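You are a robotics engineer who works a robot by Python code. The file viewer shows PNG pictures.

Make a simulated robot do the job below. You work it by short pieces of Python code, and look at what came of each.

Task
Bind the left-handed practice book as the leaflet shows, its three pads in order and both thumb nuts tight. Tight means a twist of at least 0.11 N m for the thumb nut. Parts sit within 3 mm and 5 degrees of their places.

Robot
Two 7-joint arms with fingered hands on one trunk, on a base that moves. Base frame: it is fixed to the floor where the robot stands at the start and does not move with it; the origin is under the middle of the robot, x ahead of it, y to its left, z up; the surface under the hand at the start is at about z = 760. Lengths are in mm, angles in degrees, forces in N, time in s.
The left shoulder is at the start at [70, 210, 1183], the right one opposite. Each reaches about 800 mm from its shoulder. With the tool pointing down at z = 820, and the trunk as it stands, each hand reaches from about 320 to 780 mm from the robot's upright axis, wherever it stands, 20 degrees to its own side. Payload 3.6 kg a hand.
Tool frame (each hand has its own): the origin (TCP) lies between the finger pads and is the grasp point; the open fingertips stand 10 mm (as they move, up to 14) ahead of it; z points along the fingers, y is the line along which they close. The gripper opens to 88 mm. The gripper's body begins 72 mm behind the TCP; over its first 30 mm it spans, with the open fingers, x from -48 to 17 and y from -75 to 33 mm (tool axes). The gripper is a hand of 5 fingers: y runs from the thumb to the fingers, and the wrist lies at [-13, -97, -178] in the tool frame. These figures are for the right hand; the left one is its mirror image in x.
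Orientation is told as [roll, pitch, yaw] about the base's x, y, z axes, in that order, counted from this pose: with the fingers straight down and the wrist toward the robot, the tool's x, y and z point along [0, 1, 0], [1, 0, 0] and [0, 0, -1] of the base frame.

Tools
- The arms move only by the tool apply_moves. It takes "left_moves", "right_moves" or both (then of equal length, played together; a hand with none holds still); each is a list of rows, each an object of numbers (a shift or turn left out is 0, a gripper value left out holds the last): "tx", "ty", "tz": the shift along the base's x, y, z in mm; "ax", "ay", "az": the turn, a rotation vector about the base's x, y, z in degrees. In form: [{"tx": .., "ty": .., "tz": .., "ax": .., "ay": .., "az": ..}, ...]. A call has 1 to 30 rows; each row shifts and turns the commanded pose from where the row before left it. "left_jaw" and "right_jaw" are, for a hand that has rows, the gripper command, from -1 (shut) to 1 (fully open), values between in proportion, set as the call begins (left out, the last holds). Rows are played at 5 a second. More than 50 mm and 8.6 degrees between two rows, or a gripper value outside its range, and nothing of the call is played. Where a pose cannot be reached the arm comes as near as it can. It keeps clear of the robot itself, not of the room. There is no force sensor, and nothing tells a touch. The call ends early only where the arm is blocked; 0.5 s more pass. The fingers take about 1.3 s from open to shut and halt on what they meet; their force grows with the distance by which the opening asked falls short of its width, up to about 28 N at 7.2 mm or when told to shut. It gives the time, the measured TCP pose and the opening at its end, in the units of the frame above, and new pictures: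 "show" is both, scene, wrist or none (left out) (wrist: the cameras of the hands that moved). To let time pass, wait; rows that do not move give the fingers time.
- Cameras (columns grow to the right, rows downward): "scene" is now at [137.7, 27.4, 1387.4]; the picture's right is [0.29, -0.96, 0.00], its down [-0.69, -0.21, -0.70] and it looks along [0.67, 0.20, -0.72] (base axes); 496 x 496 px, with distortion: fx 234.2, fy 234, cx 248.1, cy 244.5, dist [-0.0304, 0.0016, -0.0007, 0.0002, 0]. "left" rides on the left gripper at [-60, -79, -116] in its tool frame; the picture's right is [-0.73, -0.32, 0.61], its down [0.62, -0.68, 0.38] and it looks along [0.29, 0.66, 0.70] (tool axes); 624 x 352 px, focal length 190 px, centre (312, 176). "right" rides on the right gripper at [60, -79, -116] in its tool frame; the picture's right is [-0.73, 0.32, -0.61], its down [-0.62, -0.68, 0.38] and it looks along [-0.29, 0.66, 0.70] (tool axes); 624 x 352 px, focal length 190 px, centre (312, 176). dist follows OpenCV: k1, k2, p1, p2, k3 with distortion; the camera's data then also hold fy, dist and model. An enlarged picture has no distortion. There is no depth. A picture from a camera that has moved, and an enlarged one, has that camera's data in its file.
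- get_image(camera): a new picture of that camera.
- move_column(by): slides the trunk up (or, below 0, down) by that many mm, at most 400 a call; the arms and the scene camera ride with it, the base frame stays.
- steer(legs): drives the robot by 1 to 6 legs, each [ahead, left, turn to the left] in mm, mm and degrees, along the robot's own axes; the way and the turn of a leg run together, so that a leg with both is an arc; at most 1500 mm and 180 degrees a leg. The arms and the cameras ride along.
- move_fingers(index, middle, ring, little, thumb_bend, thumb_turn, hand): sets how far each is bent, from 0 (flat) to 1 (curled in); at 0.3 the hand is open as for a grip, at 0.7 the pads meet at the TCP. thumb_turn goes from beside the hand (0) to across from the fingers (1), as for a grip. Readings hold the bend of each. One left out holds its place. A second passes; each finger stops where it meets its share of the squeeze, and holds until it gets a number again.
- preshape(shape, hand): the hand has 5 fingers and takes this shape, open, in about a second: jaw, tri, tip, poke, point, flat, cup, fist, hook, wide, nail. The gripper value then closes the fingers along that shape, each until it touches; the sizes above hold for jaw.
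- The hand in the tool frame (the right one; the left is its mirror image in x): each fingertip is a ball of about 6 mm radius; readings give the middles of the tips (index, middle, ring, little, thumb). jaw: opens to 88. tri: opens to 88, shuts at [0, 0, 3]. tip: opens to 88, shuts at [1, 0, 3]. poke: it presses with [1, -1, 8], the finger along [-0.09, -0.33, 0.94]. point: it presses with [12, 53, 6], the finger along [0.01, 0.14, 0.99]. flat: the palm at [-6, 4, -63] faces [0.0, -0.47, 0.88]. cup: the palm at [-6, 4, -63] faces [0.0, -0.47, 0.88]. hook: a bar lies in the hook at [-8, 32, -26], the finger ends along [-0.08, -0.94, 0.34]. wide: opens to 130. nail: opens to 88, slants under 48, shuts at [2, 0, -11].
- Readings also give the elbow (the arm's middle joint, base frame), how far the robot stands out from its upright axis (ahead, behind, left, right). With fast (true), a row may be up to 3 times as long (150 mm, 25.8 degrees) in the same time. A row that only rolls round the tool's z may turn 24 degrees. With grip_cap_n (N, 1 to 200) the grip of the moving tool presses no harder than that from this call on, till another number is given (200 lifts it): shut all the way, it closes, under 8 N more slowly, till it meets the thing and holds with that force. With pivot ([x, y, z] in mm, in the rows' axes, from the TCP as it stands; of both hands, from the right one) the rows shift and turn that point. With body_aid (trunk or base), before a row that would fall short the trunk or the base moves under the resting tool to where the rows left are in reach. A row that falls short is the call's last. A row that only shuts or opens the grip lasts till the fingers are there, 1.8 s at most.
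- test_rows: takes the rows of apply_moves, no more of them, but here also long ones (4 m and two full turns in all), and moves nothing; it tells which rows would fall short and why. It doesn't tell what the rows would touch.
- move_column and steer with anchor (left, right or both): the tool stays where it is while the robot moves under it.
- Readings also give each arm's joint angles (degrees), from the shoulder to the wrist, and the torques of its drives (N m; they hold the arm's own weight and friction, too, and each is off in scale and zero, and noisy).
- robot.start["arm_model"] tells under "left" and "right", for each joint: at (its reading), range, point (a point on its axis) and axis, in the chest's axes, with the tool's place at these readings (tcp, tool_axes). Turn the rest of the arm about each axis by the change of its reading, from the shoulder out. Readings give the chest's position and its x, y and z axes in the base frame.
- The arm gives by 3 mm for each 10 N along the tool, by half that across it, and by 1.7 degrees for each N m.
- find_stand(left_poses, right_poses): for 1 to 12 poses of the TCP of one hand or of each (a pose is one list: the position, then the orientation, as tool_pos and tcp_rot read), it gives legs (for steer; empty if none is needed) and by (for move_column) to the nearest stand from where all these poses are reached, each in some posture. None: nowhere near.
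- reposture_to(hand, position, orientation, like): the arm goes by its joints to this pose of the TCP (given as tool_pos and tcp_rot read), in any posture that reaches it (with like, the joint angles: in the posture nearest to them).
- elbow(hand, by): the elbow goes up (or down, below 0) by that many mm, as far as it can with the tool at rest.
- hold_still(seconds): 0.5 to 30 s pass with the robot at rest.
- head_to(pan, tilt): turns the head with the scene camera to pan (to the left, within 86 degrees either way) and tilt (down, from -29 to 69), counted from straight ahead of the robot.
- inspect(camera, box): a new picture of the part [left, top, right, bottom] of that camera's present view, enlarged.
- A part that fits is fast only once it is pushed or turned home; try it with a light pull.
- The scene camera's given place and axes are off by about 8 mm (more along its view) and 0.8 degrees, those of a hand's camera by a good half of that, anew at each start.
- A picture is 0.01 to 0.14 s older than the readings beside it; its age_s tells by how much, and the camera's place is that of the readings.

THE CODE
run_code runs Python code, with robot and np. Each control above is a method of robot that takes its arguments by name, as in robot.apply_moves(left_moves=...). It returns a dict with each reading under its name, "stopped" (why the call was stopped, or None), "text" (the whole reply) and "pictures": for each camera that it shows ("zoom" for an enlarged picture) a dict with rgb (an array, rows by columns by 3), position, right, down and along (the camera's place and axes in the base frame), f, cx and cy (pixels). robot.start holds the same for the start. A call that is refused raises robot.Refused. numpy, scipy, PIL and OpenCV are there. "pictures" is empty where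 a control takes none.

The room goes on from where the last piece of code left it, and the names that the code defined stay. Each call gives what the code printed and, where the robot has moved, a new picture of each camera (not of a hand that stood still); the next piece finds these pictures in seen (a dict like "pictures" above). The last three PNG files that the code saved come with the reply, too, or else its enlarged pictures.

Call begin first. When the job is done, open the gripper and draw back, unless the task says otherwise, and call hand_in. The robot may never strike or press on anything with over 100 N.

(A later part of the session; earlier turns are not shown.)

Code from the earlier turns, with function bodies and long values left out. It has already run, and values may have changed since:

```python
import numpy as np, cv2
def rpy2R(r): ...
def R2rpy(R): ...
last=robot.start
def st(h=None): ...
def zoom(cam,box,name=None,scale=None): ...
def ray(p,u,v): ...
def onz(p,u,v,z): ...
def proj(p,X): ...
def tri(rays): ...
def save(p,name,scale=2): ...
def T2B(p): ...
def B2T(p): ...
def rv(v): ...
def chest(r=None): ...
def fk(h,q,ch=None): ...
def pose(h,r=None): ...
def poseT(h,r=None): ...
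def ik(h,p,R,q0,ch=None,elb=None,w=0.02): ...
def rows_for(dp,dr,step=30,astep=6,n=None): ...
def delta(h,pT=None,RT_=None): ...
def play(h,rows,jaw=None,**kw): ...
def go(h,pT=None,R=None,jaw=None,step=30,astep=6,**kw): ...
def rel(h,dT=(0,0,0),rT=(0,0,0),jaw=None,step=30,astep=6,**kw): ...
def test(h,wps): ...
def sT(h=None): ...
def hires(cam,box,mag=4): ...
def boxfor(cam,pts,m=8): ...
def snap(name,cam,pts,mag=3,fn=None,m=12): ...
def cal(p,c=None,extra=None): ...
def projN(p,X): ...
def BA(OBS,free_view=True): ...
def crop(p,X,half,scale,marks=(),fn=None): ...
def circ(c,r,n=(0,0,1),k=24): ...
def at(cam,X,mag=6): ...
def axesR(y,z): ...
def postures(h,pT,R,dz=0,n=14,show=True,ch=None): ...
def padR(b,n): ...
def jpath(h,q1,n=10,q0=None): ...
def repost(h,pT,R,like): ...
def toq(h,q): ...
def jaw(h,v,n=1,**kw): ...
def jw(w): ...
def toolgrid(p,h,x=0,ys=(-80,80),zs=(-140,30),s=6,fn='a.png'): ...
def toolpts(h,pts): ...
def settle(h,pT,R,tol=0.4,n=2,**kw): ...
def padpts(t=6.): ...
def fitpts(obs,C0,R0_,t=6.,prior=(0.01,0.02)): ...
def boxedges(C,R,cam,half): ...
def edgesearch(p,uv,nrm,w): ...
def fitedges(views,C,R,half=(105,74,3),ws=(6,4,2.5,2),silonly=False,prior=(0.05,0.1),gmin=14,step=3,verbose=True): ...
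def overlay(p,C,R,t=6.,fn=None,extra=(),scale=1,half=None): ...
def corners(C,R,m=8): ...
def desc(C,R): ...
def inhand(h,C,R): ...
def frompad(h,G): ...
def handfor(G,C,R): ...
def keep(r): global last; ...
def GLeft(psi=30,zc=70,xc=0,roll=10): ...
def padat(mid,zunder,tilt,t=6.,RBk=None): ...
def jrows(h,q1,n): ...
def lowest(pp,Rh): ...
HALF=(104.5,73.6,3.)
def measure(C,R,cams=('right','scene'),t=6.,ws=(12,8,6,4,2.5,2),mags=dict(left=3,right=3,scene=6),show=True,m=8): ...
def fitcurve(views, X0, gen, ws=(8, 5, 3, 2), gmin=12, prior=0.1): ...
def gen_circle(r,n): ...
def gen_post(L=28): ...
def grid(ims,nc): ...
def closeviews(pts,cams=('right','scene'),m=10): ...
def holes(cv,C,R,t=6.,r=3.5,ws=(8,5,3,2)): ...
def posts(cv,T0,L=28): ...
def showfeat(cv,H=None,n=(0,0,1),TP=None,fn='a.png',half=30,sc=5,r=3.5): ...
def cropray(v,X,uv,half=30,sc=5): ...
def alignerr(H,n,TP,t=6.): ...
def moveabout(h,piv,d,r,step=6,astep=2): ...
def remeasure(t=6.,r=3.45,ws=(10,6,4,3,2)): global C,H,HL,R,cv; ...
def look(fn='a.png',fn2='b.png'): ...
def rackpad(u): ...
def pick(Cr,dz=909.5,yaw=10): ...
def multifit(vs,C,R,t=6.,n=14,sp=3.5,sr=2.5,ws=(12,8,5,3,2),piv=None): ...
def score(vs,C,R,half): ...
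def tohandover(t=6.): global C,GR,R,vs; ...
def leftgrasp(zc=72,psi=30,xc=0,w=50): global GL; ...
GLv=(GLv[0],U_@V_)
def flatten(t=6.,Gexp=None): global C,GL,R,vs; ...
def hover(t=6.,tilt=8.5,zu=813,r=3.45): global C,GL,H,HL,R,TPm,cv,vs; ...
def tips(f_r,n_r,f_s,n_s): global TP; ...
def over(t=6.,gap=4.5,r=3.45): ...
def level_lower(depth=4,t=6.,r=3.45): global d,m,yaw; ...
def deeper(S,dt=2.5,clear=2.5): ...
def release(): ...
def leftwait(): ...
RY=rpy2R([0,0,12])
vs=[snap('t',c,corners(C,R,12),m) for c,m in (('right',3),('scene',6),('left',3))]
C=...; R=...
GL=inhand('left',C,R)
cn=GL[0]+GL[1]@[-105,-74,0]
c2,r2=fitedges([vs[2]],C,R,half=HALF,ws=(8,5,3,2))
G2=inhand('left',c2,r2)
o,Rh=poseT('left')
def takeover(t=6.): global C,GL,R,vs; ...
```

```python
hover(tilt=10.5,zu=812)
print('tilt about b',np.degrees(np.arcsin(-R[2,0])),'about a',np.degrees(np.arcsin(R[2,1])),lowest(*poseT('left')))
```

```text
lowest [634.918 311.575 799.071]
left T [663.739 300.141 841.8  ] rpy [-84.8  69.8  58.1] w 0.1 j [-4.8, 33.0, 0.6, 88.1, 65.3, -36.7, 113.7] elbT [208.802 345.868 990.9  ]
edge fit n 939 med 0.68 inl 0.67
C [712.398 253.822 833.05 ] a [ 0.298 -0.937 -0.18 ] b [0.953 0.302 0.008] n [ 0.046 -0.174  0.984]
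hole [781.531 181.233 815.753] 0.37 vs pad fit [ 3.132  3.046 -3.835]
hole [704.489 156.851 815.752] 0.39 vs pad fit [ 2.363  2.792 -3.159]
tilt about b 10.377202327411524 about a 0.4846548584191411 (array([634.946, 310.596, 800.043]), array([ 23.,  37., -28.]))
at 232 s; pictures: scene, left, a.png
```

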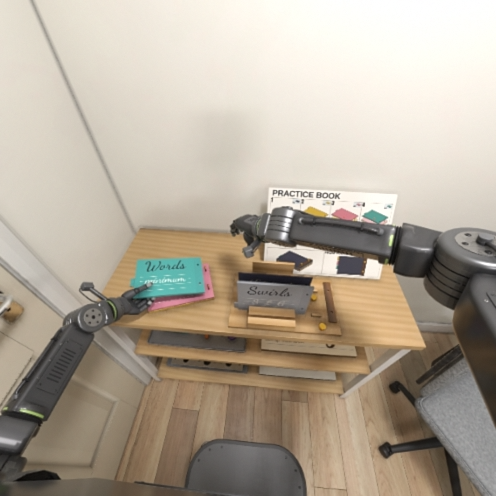

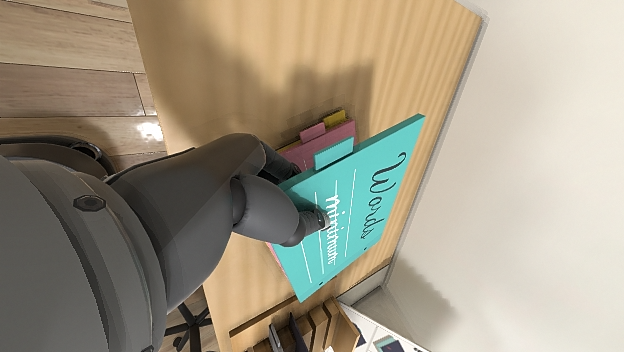

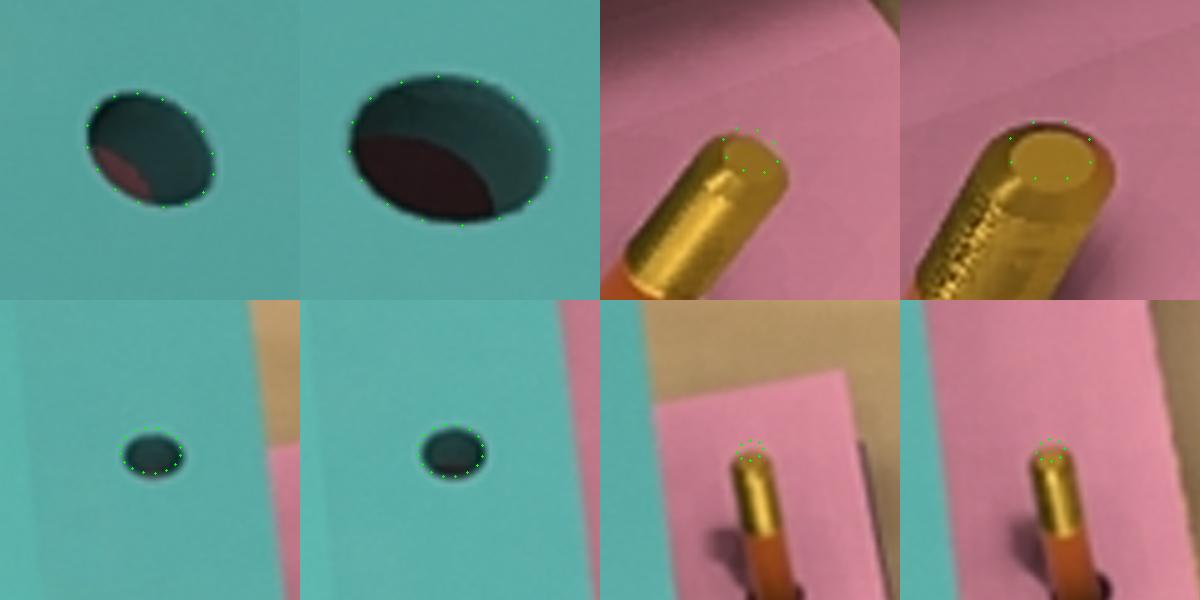

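```python
tips((752,159),(1051,162),(749,459),(1050,456))
m,d,yaw=over()
```

```text
tip [789.33  160.077 799.512] [ 1.506  0.992 -2.841] [-0.3  0.3 -0.3 -0.9]
tip [712.333 134.075 800.12 ] [ 0.525  0.353 -1.901] [-0.   0.  -0.  -0.1]
81.2717741208095
err xy [  7.989 -22.593] yaw 1.1 underside above tips [10.3  9.7]
left T [668.475 276.82  834.5  ] rpy [-84.3  69.7  60.2] w 0.1 j [-4.2, 29.2, -0.4, 89.4, 57.1, -36.3, 119.2] elbT [208.836 321.033 980.3  ]
hole [789.307 161.083 808.8  ] 0.27 vs pred [-0.251 -0.309  0.907]
hole [712.478 135.042 806.602] 0.24 vs pred [-0.763  0.214 -1.342]
err xy [ 0.13  -1.619] yaw -0.06 underside above tips [3.4 0.6]
at 233 s; pictures: scene, left, a.png
```

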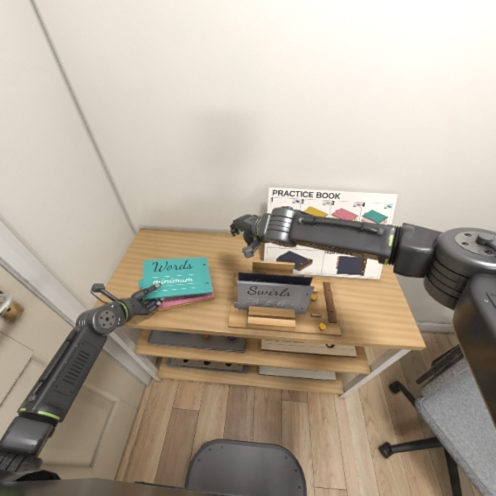

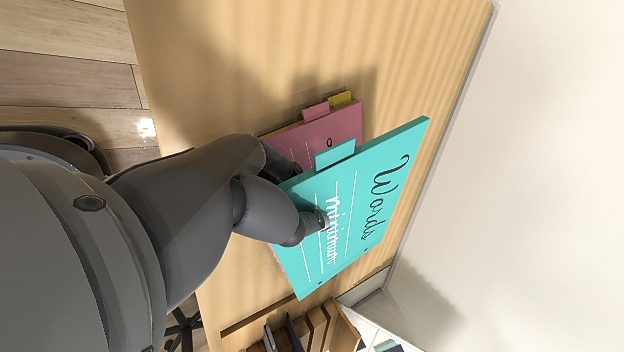

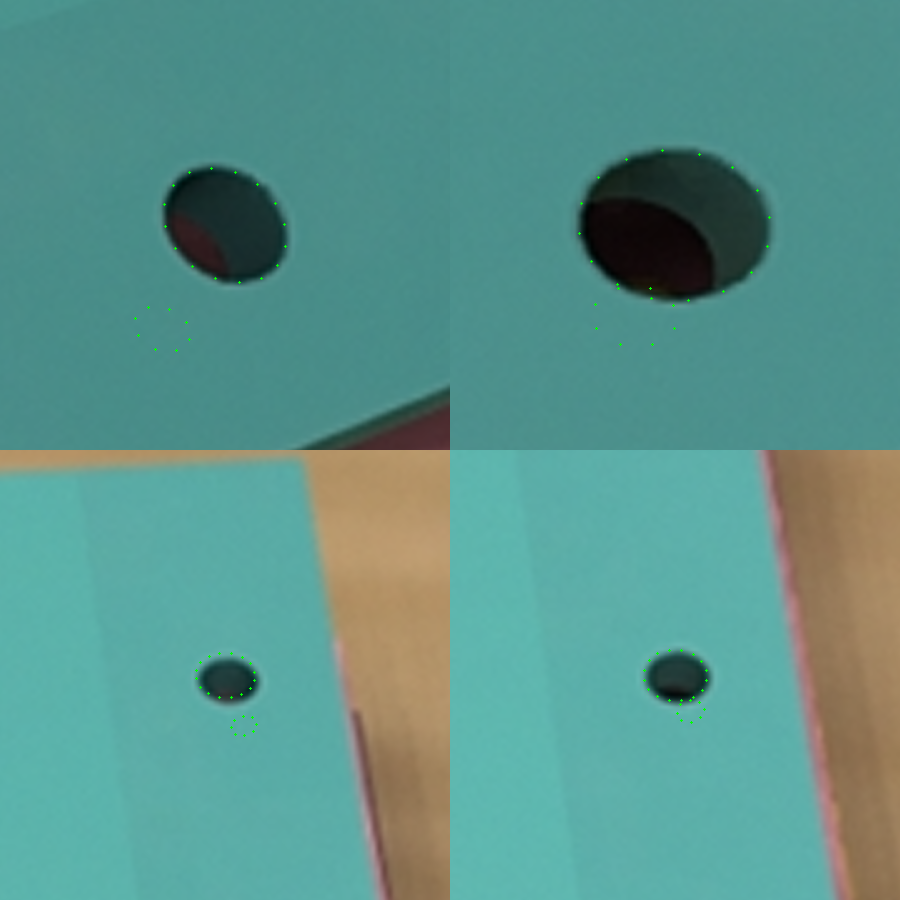

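```python
level_lower(depth=5)
```

```text
left T [669.812 275.562 829.8  ] rpy [-80.5  71.1  63.7] w 0.1 j [-3.1, 29.0, -0.9, 88.2, 56.8, -37.8, 120.1] elbT [210.426 325.79  978.9  ]
hole [789.785 159.037 798.362] 0.28 vs pred [ 0.142 -0.321 -3.279]
hole [712.688 133.324 797.499] 0.26 vs pred [-0.063 -0.091 -4.625]
err xy [-0.105  0.302] yaw 0.22 underside above tips [-7.  -8.5]
lowest [639.39  284.904 788.944]
at 235 s; pictures: scene, left, a.png
```

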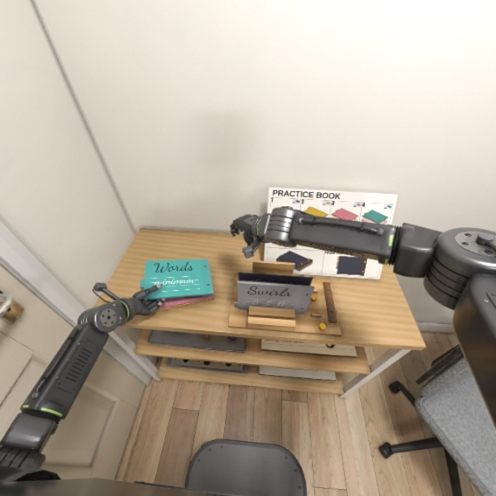

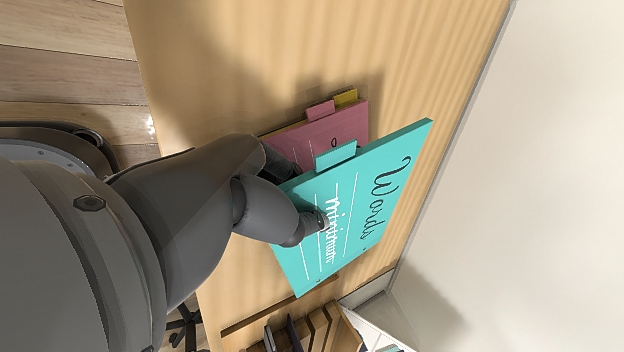

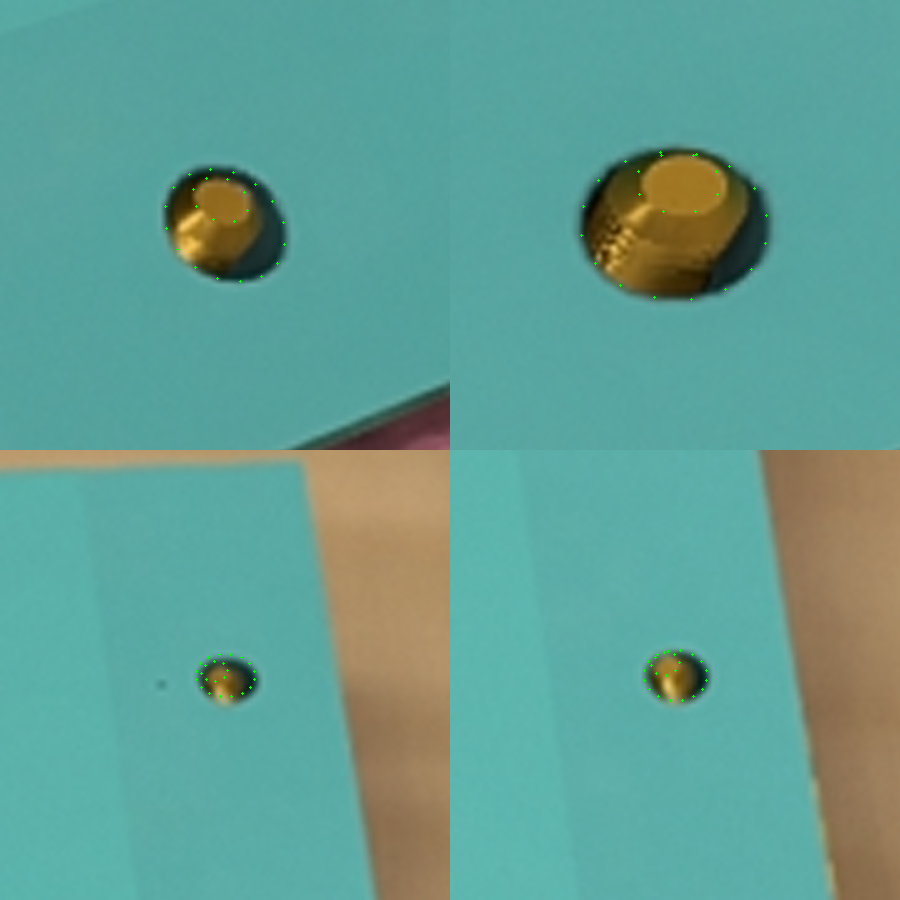

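```python
rel('left',[0,0.2,-10],step=2); sT('left'); print(lowest(*poseT('left'))[0]); look('c.png',None)
zt=poseT('left')[1][:,2].copy(); print(zt); zt[2]=0; zt/=np.linalg.norm(zt)
rel('left',[0,0,3],jaw=jw(16)); jaw('left',jw(16)); sT('left'); look();
```

```text
left T [670.006 275.514 819.4  ] rpy [-80.4  71.1  63.7] w 0.1 j [-2.8, 28.5, -1.4, 86.2, 57.9, -36.5, 118.2] elbT [215.698 322.116 979.8  ]
[639.579 284.916 778.562]
[ 0.814 -0.578 -0.054]
left T [669.934 275.223 823.5  ] rpy [-80.7  71.3  63.4] w 21.6 j [-2.9, 28.6, -1.2, 86.8, 57.7, -36.8, 118.6] elbT [217.292 324.812 977.6  ]
at 238 s; pictures: scene, left, c.png, a.png, b.png
```

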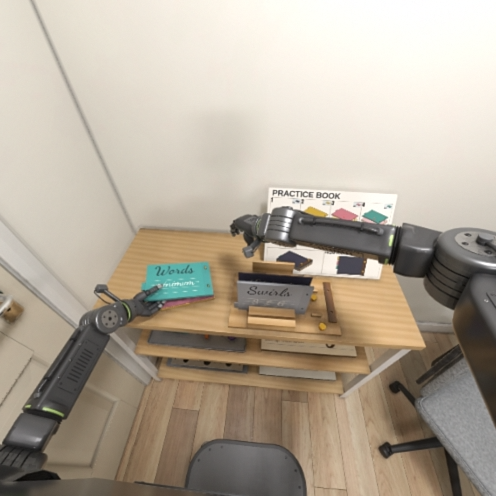

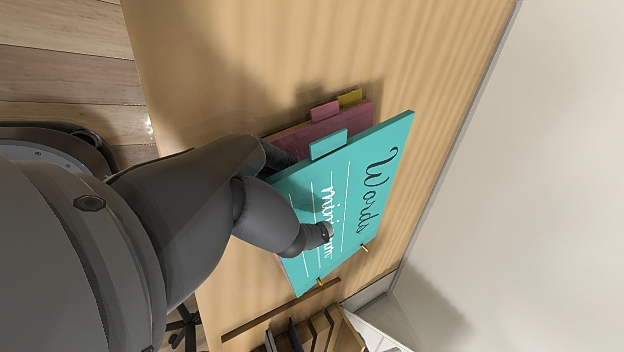

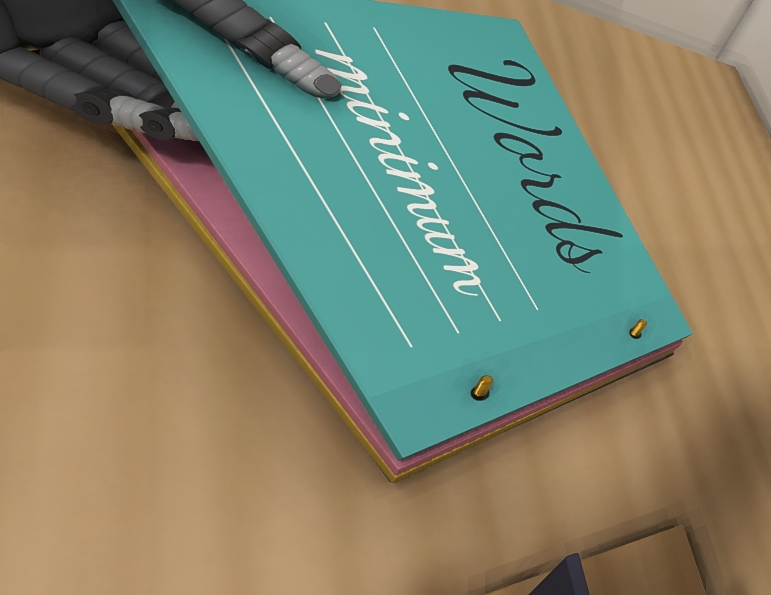

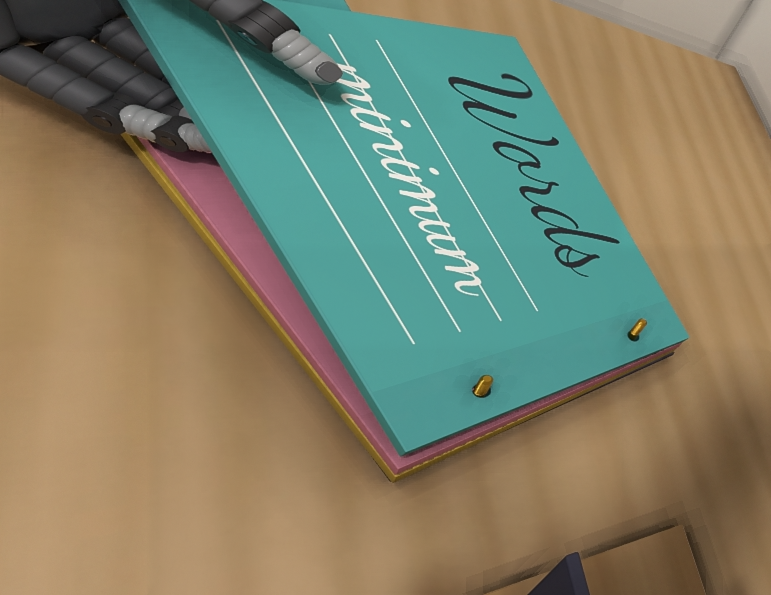

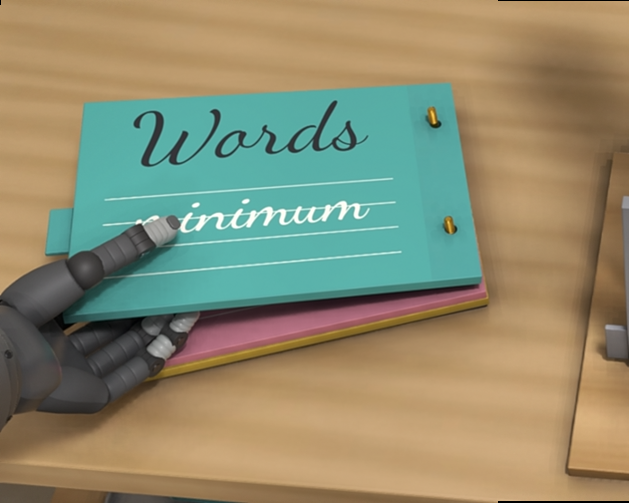

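```python
def release():
    for w,up,bk in [(34,4.5,10),(52,4.5,10),(70,4,10),(88,4,10)]:
        rel('left',np.array([0,0,up])-bk*zt,jaw=jw(w),step=6)
    look('c.png',None)
    rel('left',-42*zt,step=6); sT('left'); return look()
a,b=release()
```

```text
left T [602.299 322.866 840.5  ] rpy [-80.8  71.2  63.3] w 87.7 j [-18.0, 35.7, 7.0, 96.0, 69.2, -35.5, 114.0] elbT [ 146.825  359.764 1002.9  ]
at 244 s; pictures: scene, left, c.png, a.png, b.png
```

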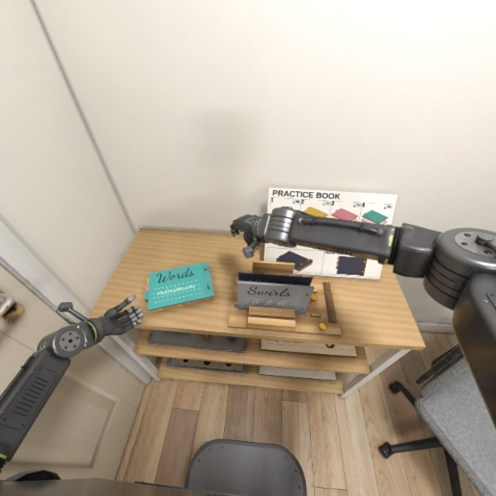

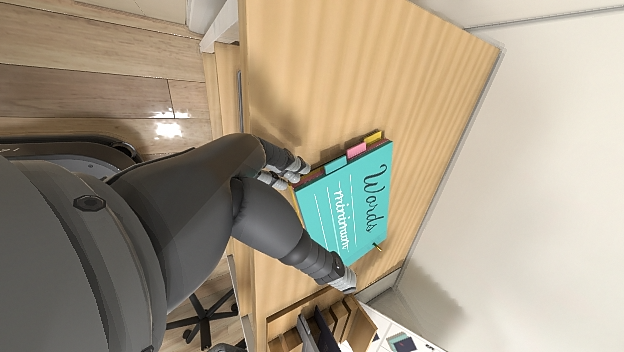

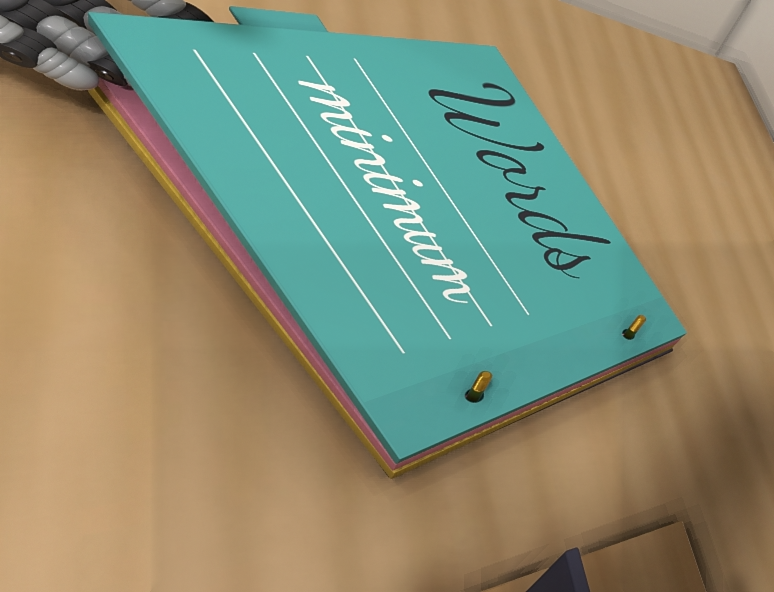

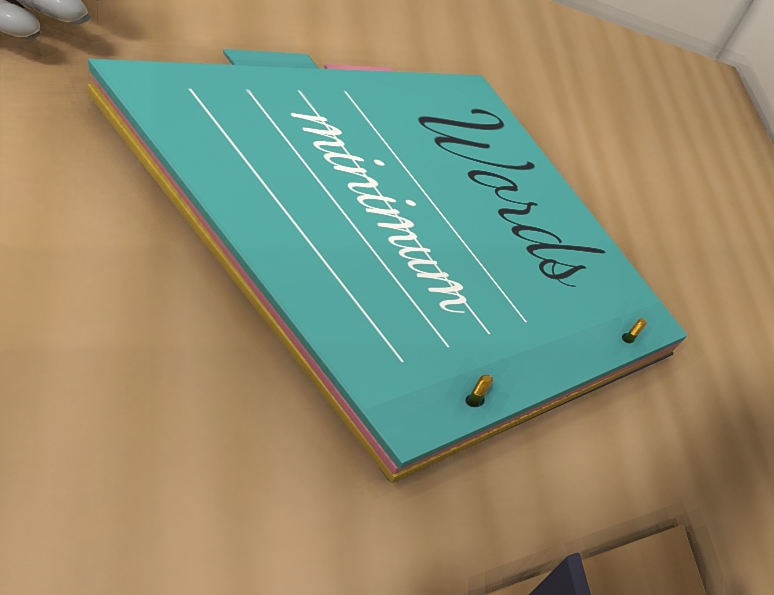

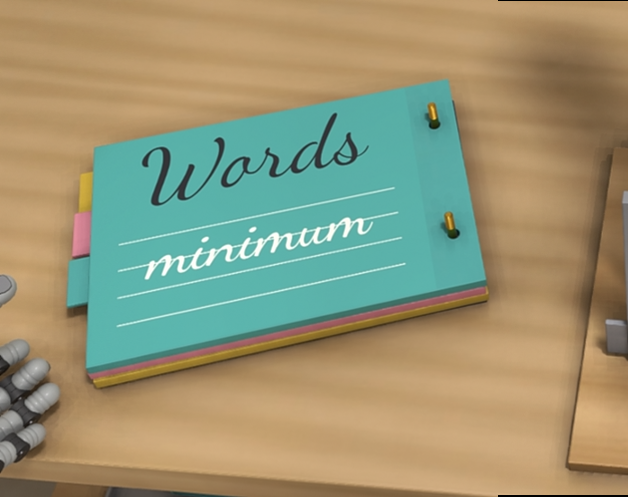

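```python
leftwait()
go('right',[690,-78,985],RY,jaw=jw(14),step=25)
go('right',[684,-78,938],RY,step=15); settle('right',[684,-78,938],RY,tol=0.8); sT('right'); print(last['right_fingertips'])
Cq,Rq=rackpad(682.)
vs=[snap('t',c,corners(Cq,Rq,12),m_) for c,m_ in (('right',3),('scene',6))]
C,R=multifit(vs,Cq,Rq,t=3.,sp=1,sr=0.5,n=8,ws=(6,4,3,2)); print(inhand('right',C,R)[0], 'top',C+74*R[:,1])
```

```text
left T [577.068 264.621 934.3  ] rpy [-120.7   -7.8   34.6] w 87.7 j [-7.1, 39.3, -24.9, 75.3, 32.6, 63.5, 108.5] elbT [ 197.901  360.516 1004.4  ]
right T [683.044 -76.836 939.2  ] rpy [ 0.   0.1 11.9] w 12.6 j [79.7, 29.3, -100.8, 98.9, 41.8, -60.7, 73.8] elbT [ 471.618 -369.62  1193.7  ]
[[4.5, 13.0, 2.4], [-8.3, 13.5, 3.4], [-23.2, 12.7, 0.7], [-36.3, 14.6, -9.8], [0.0, -13.4, 2.7]]
edge fit n 409 med 0.7 inl 0.53
score 0.576
C [681.895 -78.308 843.714] a [-0.005 -1.     0.003] b [0.011 0.003 1.   ] n [-1.     0.005  0.011]
[-1.203 -1.261 95.488] top [682.728 -78.12  917.709]
at 254 s; pictures: scene, right, left, a.png, b.png
```

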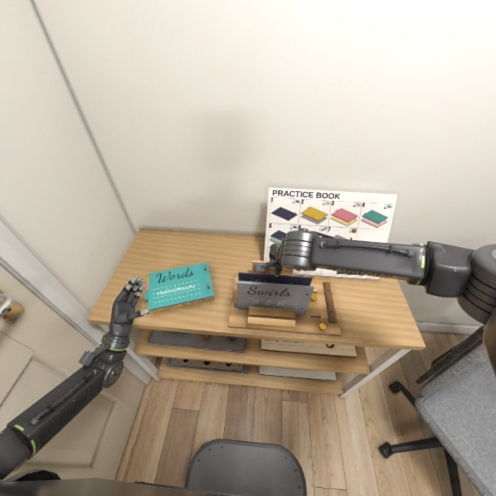

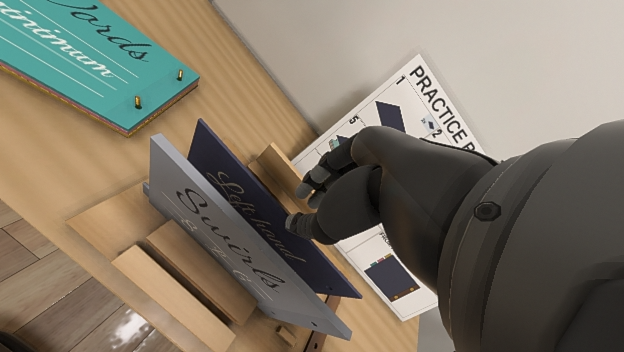

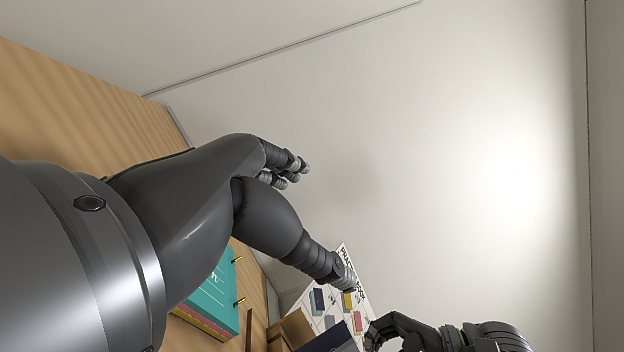

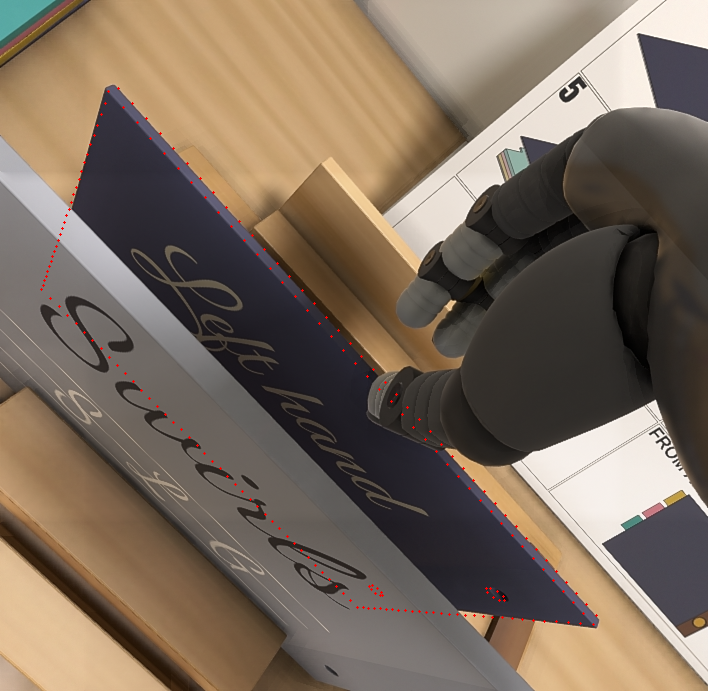

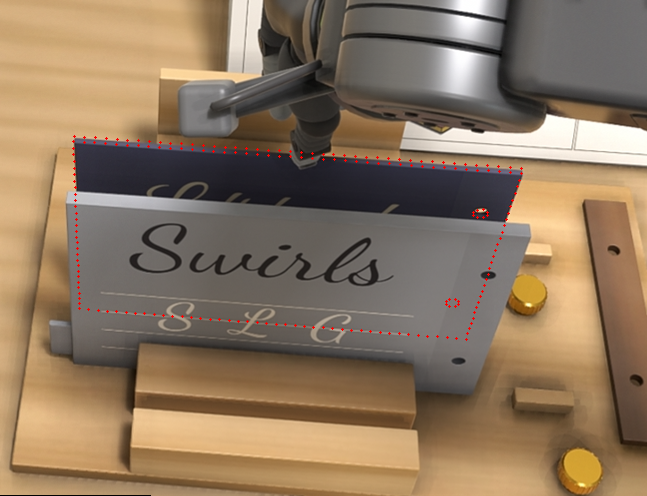

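```python
rel('right',[1.5,-1,0]); o,_=poseT('right'); rel('right',[0,0,902.5-o[2]],step=7); sT('right')
rel('right',[-2,0,0],jaw=-1); jaw('right',-1,1); sT('right'); print(last['right_fingertips'])
G=inhand('right',C,R); print(G[0])
rel('right',[0,0,42],step=4); sT('right'); print(last['right_fingertips'])
C,R=frompad('right',G)
vs=[snap('t',c,corners(C,R,15),m_) for c,m_ in (('right',3),('scene',6))]
C,R=multifit(vs,C,R,t=2.5,piv=poseT('right')[0],sp=2,sr=4,n=20); GR=inhand('right',C,R); print(GR)
```

```text
right T [684.311 -79.21  904.5  ] rpy [ 0.   0.1 12. ] w 12.6 j [76.4, 28.1, -102.6, 95.3, 38.1, -57.3, 75.1] elbT [ 471.944 -364.137 1179.9  ]
right T [683.799 -78.362 903.1  ] rpy [ 0.  0. 12.] w 0.1 j [76.2, 28.2, -102.6, 95.7, 37.7, -57.5, 75.4] elbT [ 469.064 -366.618 1176.   ]
[[4.8, 6.7, 3.4], [-5.9, 5.5, 3.4], [-21.9, 1.5, 0.3], [-36.1, 2.9, -9.8], [1.8, -3.1, 2.3]]
[ 0.449 -1.851 59.386]
right T [682.566 -80.015 945.8  ] rpy [ 0.   0.1 11.9] w 0.1 j [80.0, 29.9, -100.1, 99.8, 42.3, -61.4, 73.3] elbT [ 472.546 -372.528 1195.3  ]
[[4.9, 8.1, 4.0], [-7.4, 3.9, 3.3], [-23.1, -0.4, -1.3], [-36.1, 2.9, -9.8], [1.8, -3.1, 2.3]]
edge fit n 379 med 0.47 inl 0.77
score 0.555
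C [679.274 -79.254 887.597] a [-0.114 -0.992  0.047] b [0.083 0.037 0.996] n [-0.99   0.117  0.078]
(array([ 1.424, -2.963, 58.208]), array([[-0.948,  0.019,  0.319],
       [-0.316,  0.087, -0.945],
       [-0.046, -0.996, -0.077]]))
at 260 s; pictures: scene, right, a.png, b.png
```

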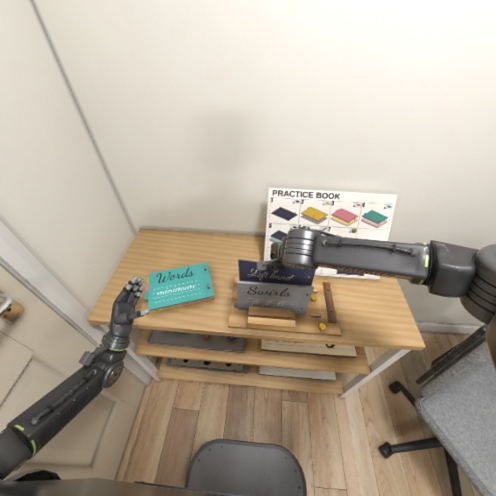

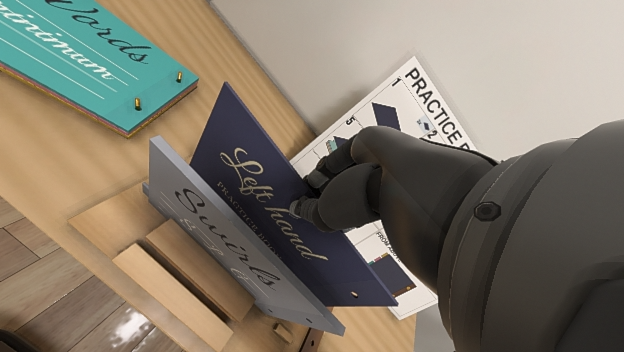

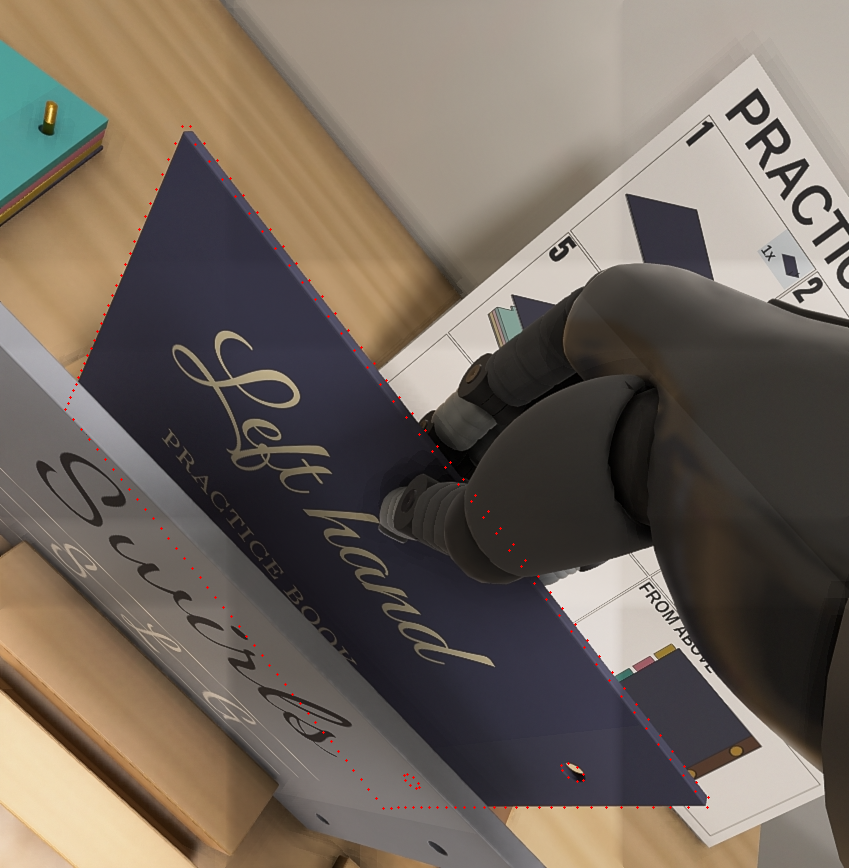

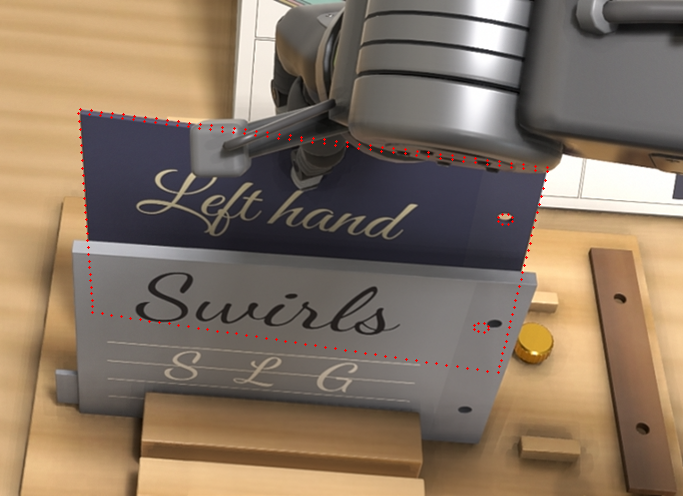

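```python
rel('right',[15,0,25],[0,0,6],step=8); rel('right',[0,0,110],step=15); sT('right')
tohandover(t=2.5)
```

```text
right T [ 696.708  -80.733 1077.9  ] rpy [ 0.3  0.  18.1] w 0.1 j [94.2, 32.4, -94.5, 101.1, 62.3, -64.5, 58.1] elbT [ 470.005 -384.879 1269.8  ]
hand [ 653.031  141.273 1073.208] 48.44495420363472
right T [ 653.251  141.206 1073.8  ] rpy [-0.1  0.1 48.3] w 0.1 j [92.4, 0.8, -92.3, 78.9, 71.8, -56.7, 36.1] elbT [ 503.683 -217.57  1260.1  ]
edge fit n 866 med 0.8 inl 0.6
score 0.749
C [ 649.667  141.853 1018.392] a [ 0.531 -0.847  0.004] b [0.063 0.044 0.997] n [-0.845 -0.53   0.077]
[ 3.203 -1.804 55.406] [ -0.316   1.573 165.493]
at 267 s; pictures: scene, right, a.png, b.png, c.png
```

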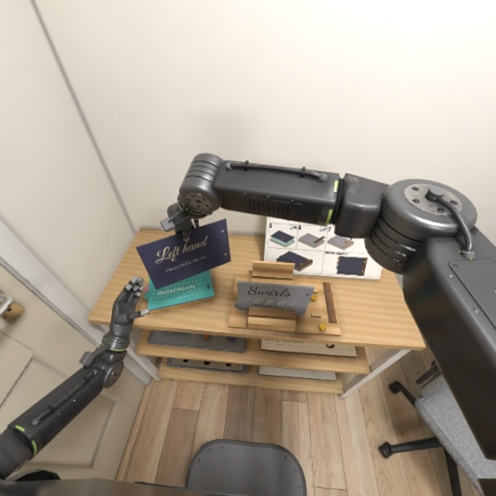

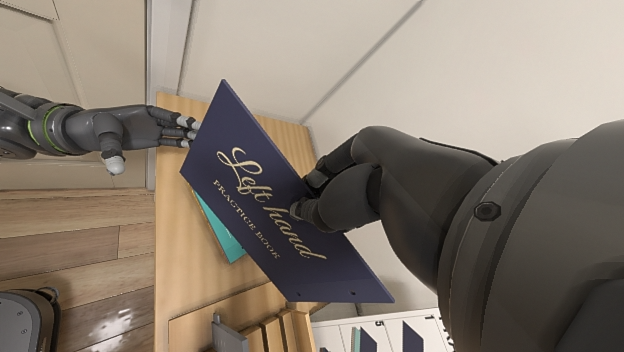

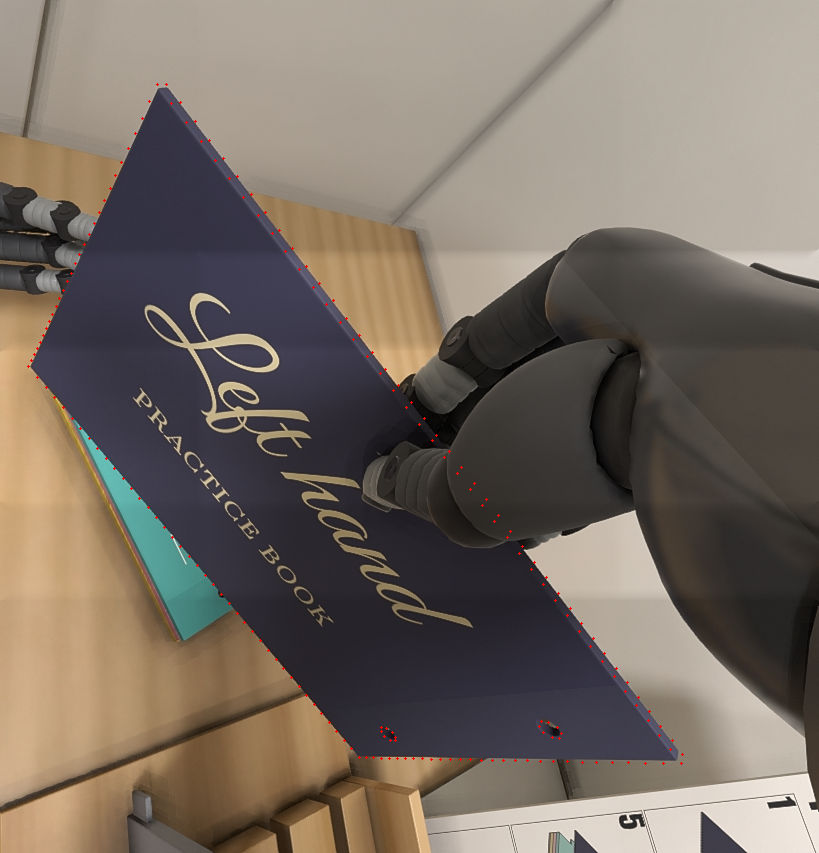

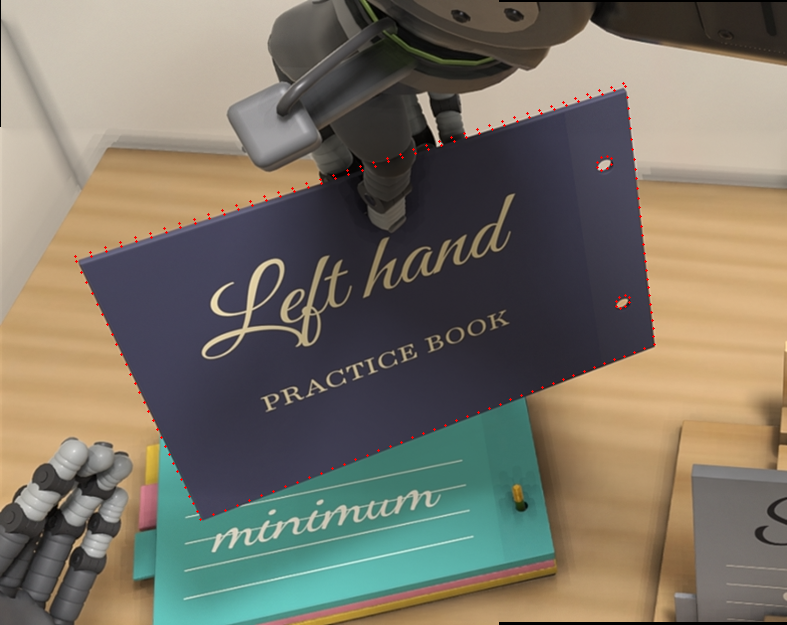

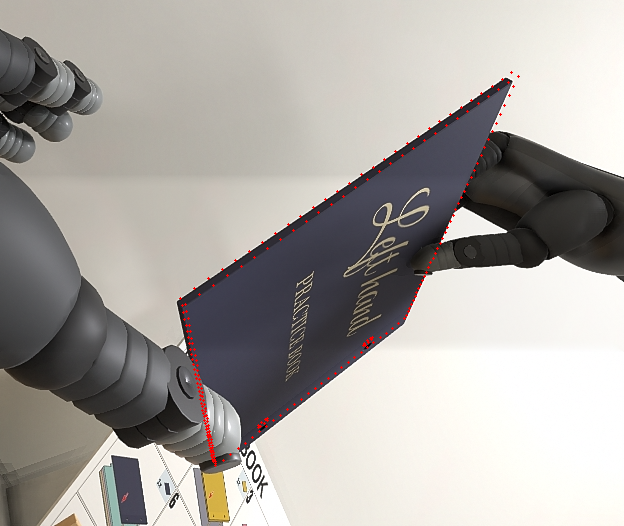

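```python
leftgrasp(zc=71,xc=-4)
v=snap('t','left',corners(C,R,12),3)
c2,r2=multifit([v],C,R,t=2.5,sp=1.5,sr=1,n=8); G2=inhand('left',c2,r2); print('left only',G2[0],G2[0]+G2[1]@[-105,-74,0])
```

```text
left T [615.833 189.818 978.3  ] rpy [-120.1   -2.7   36.5] w 49.4 j [-7.3, 32.8, -21.9, 91.8, 37.3, 42.9, 97.1] elbT [194.732 336.885 984.7  ]
[-5.272  0.557 70.885] corner [  6.363  -0.564 -57.039]
edge fit n 229 med 0.12 inl 0.99
score 0.809
C [ 651.791  141.704 1016.063] a [ 0.536 -0.844  0.01 ] b [0.055 0.047 0.997] n [-0.842 -0.534  0.072]
left only [-2.499  2.064 70.876] [  9.964   0.655 -56.966]
at 271 s; pictures: scene, left, a.png
```

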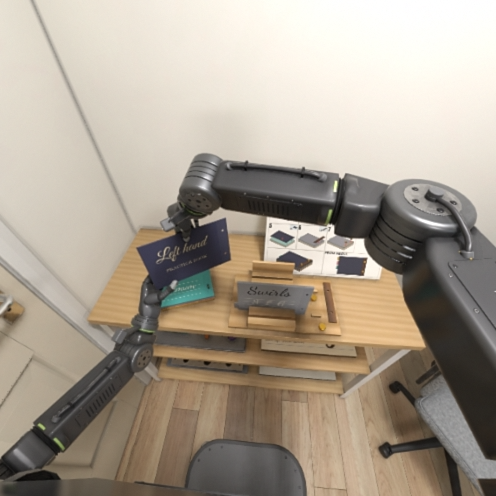

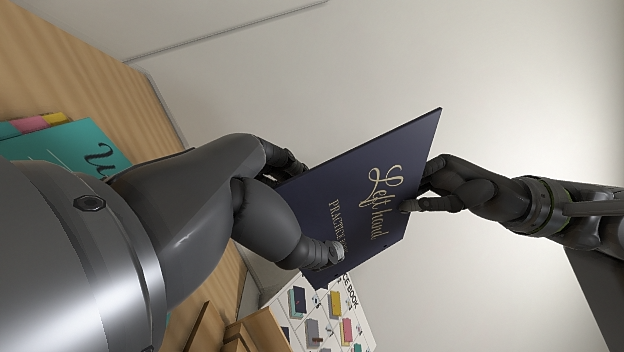

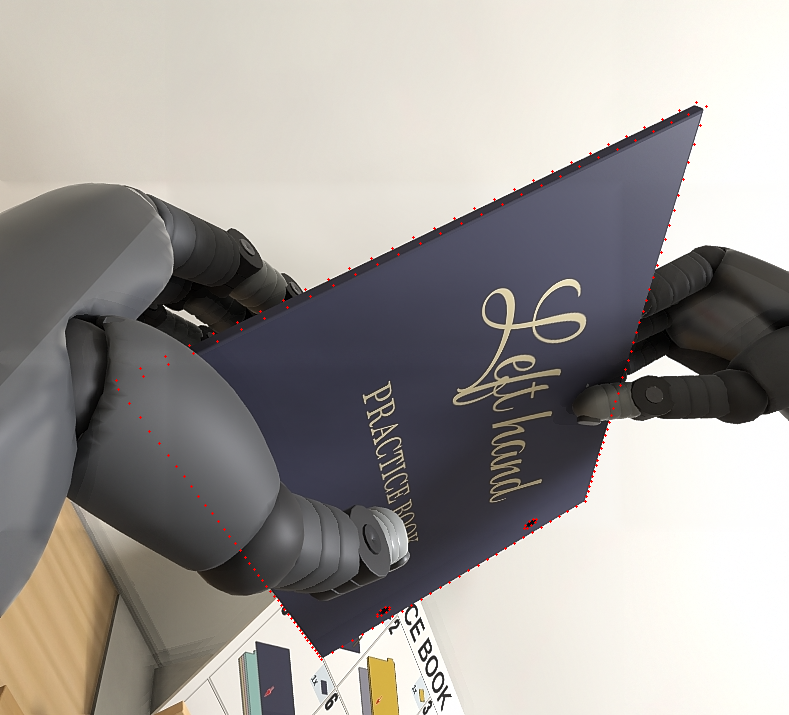

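```python
o,Rh=poseT('left'); rel('left',Rh@[2,1,0],step=4)
takeover(t=2.5)
```

```text
[[-5.0, 1.6, 3.7], [10.8, 0.2, 2.2], [22.8, -0.8, 0.7], [35.7, 0.1, -10.1], [-1.1, -6.4, 2.1]]
edge fit n 756 med 0.61 inl 0.62
score 0.701
C [ 648.026  135.596 1011.577] a [ 0.492 -0.867 -0.075] b [ 0.127 -0.014  0.992] n [-0.861 -0.497  0.103]
(array([-0.247, -5.104, 71.871]), array([[ 0.557, -0.81 , -0.186],
       [-0.124,  0.14 , -0.982],
       [ 0.821,  0.57 , -0.022]])) corner [  1.231  -2.443 -56.549]
at 278 s; pictures: scene, right, left, a.png, b.png, c.png
```

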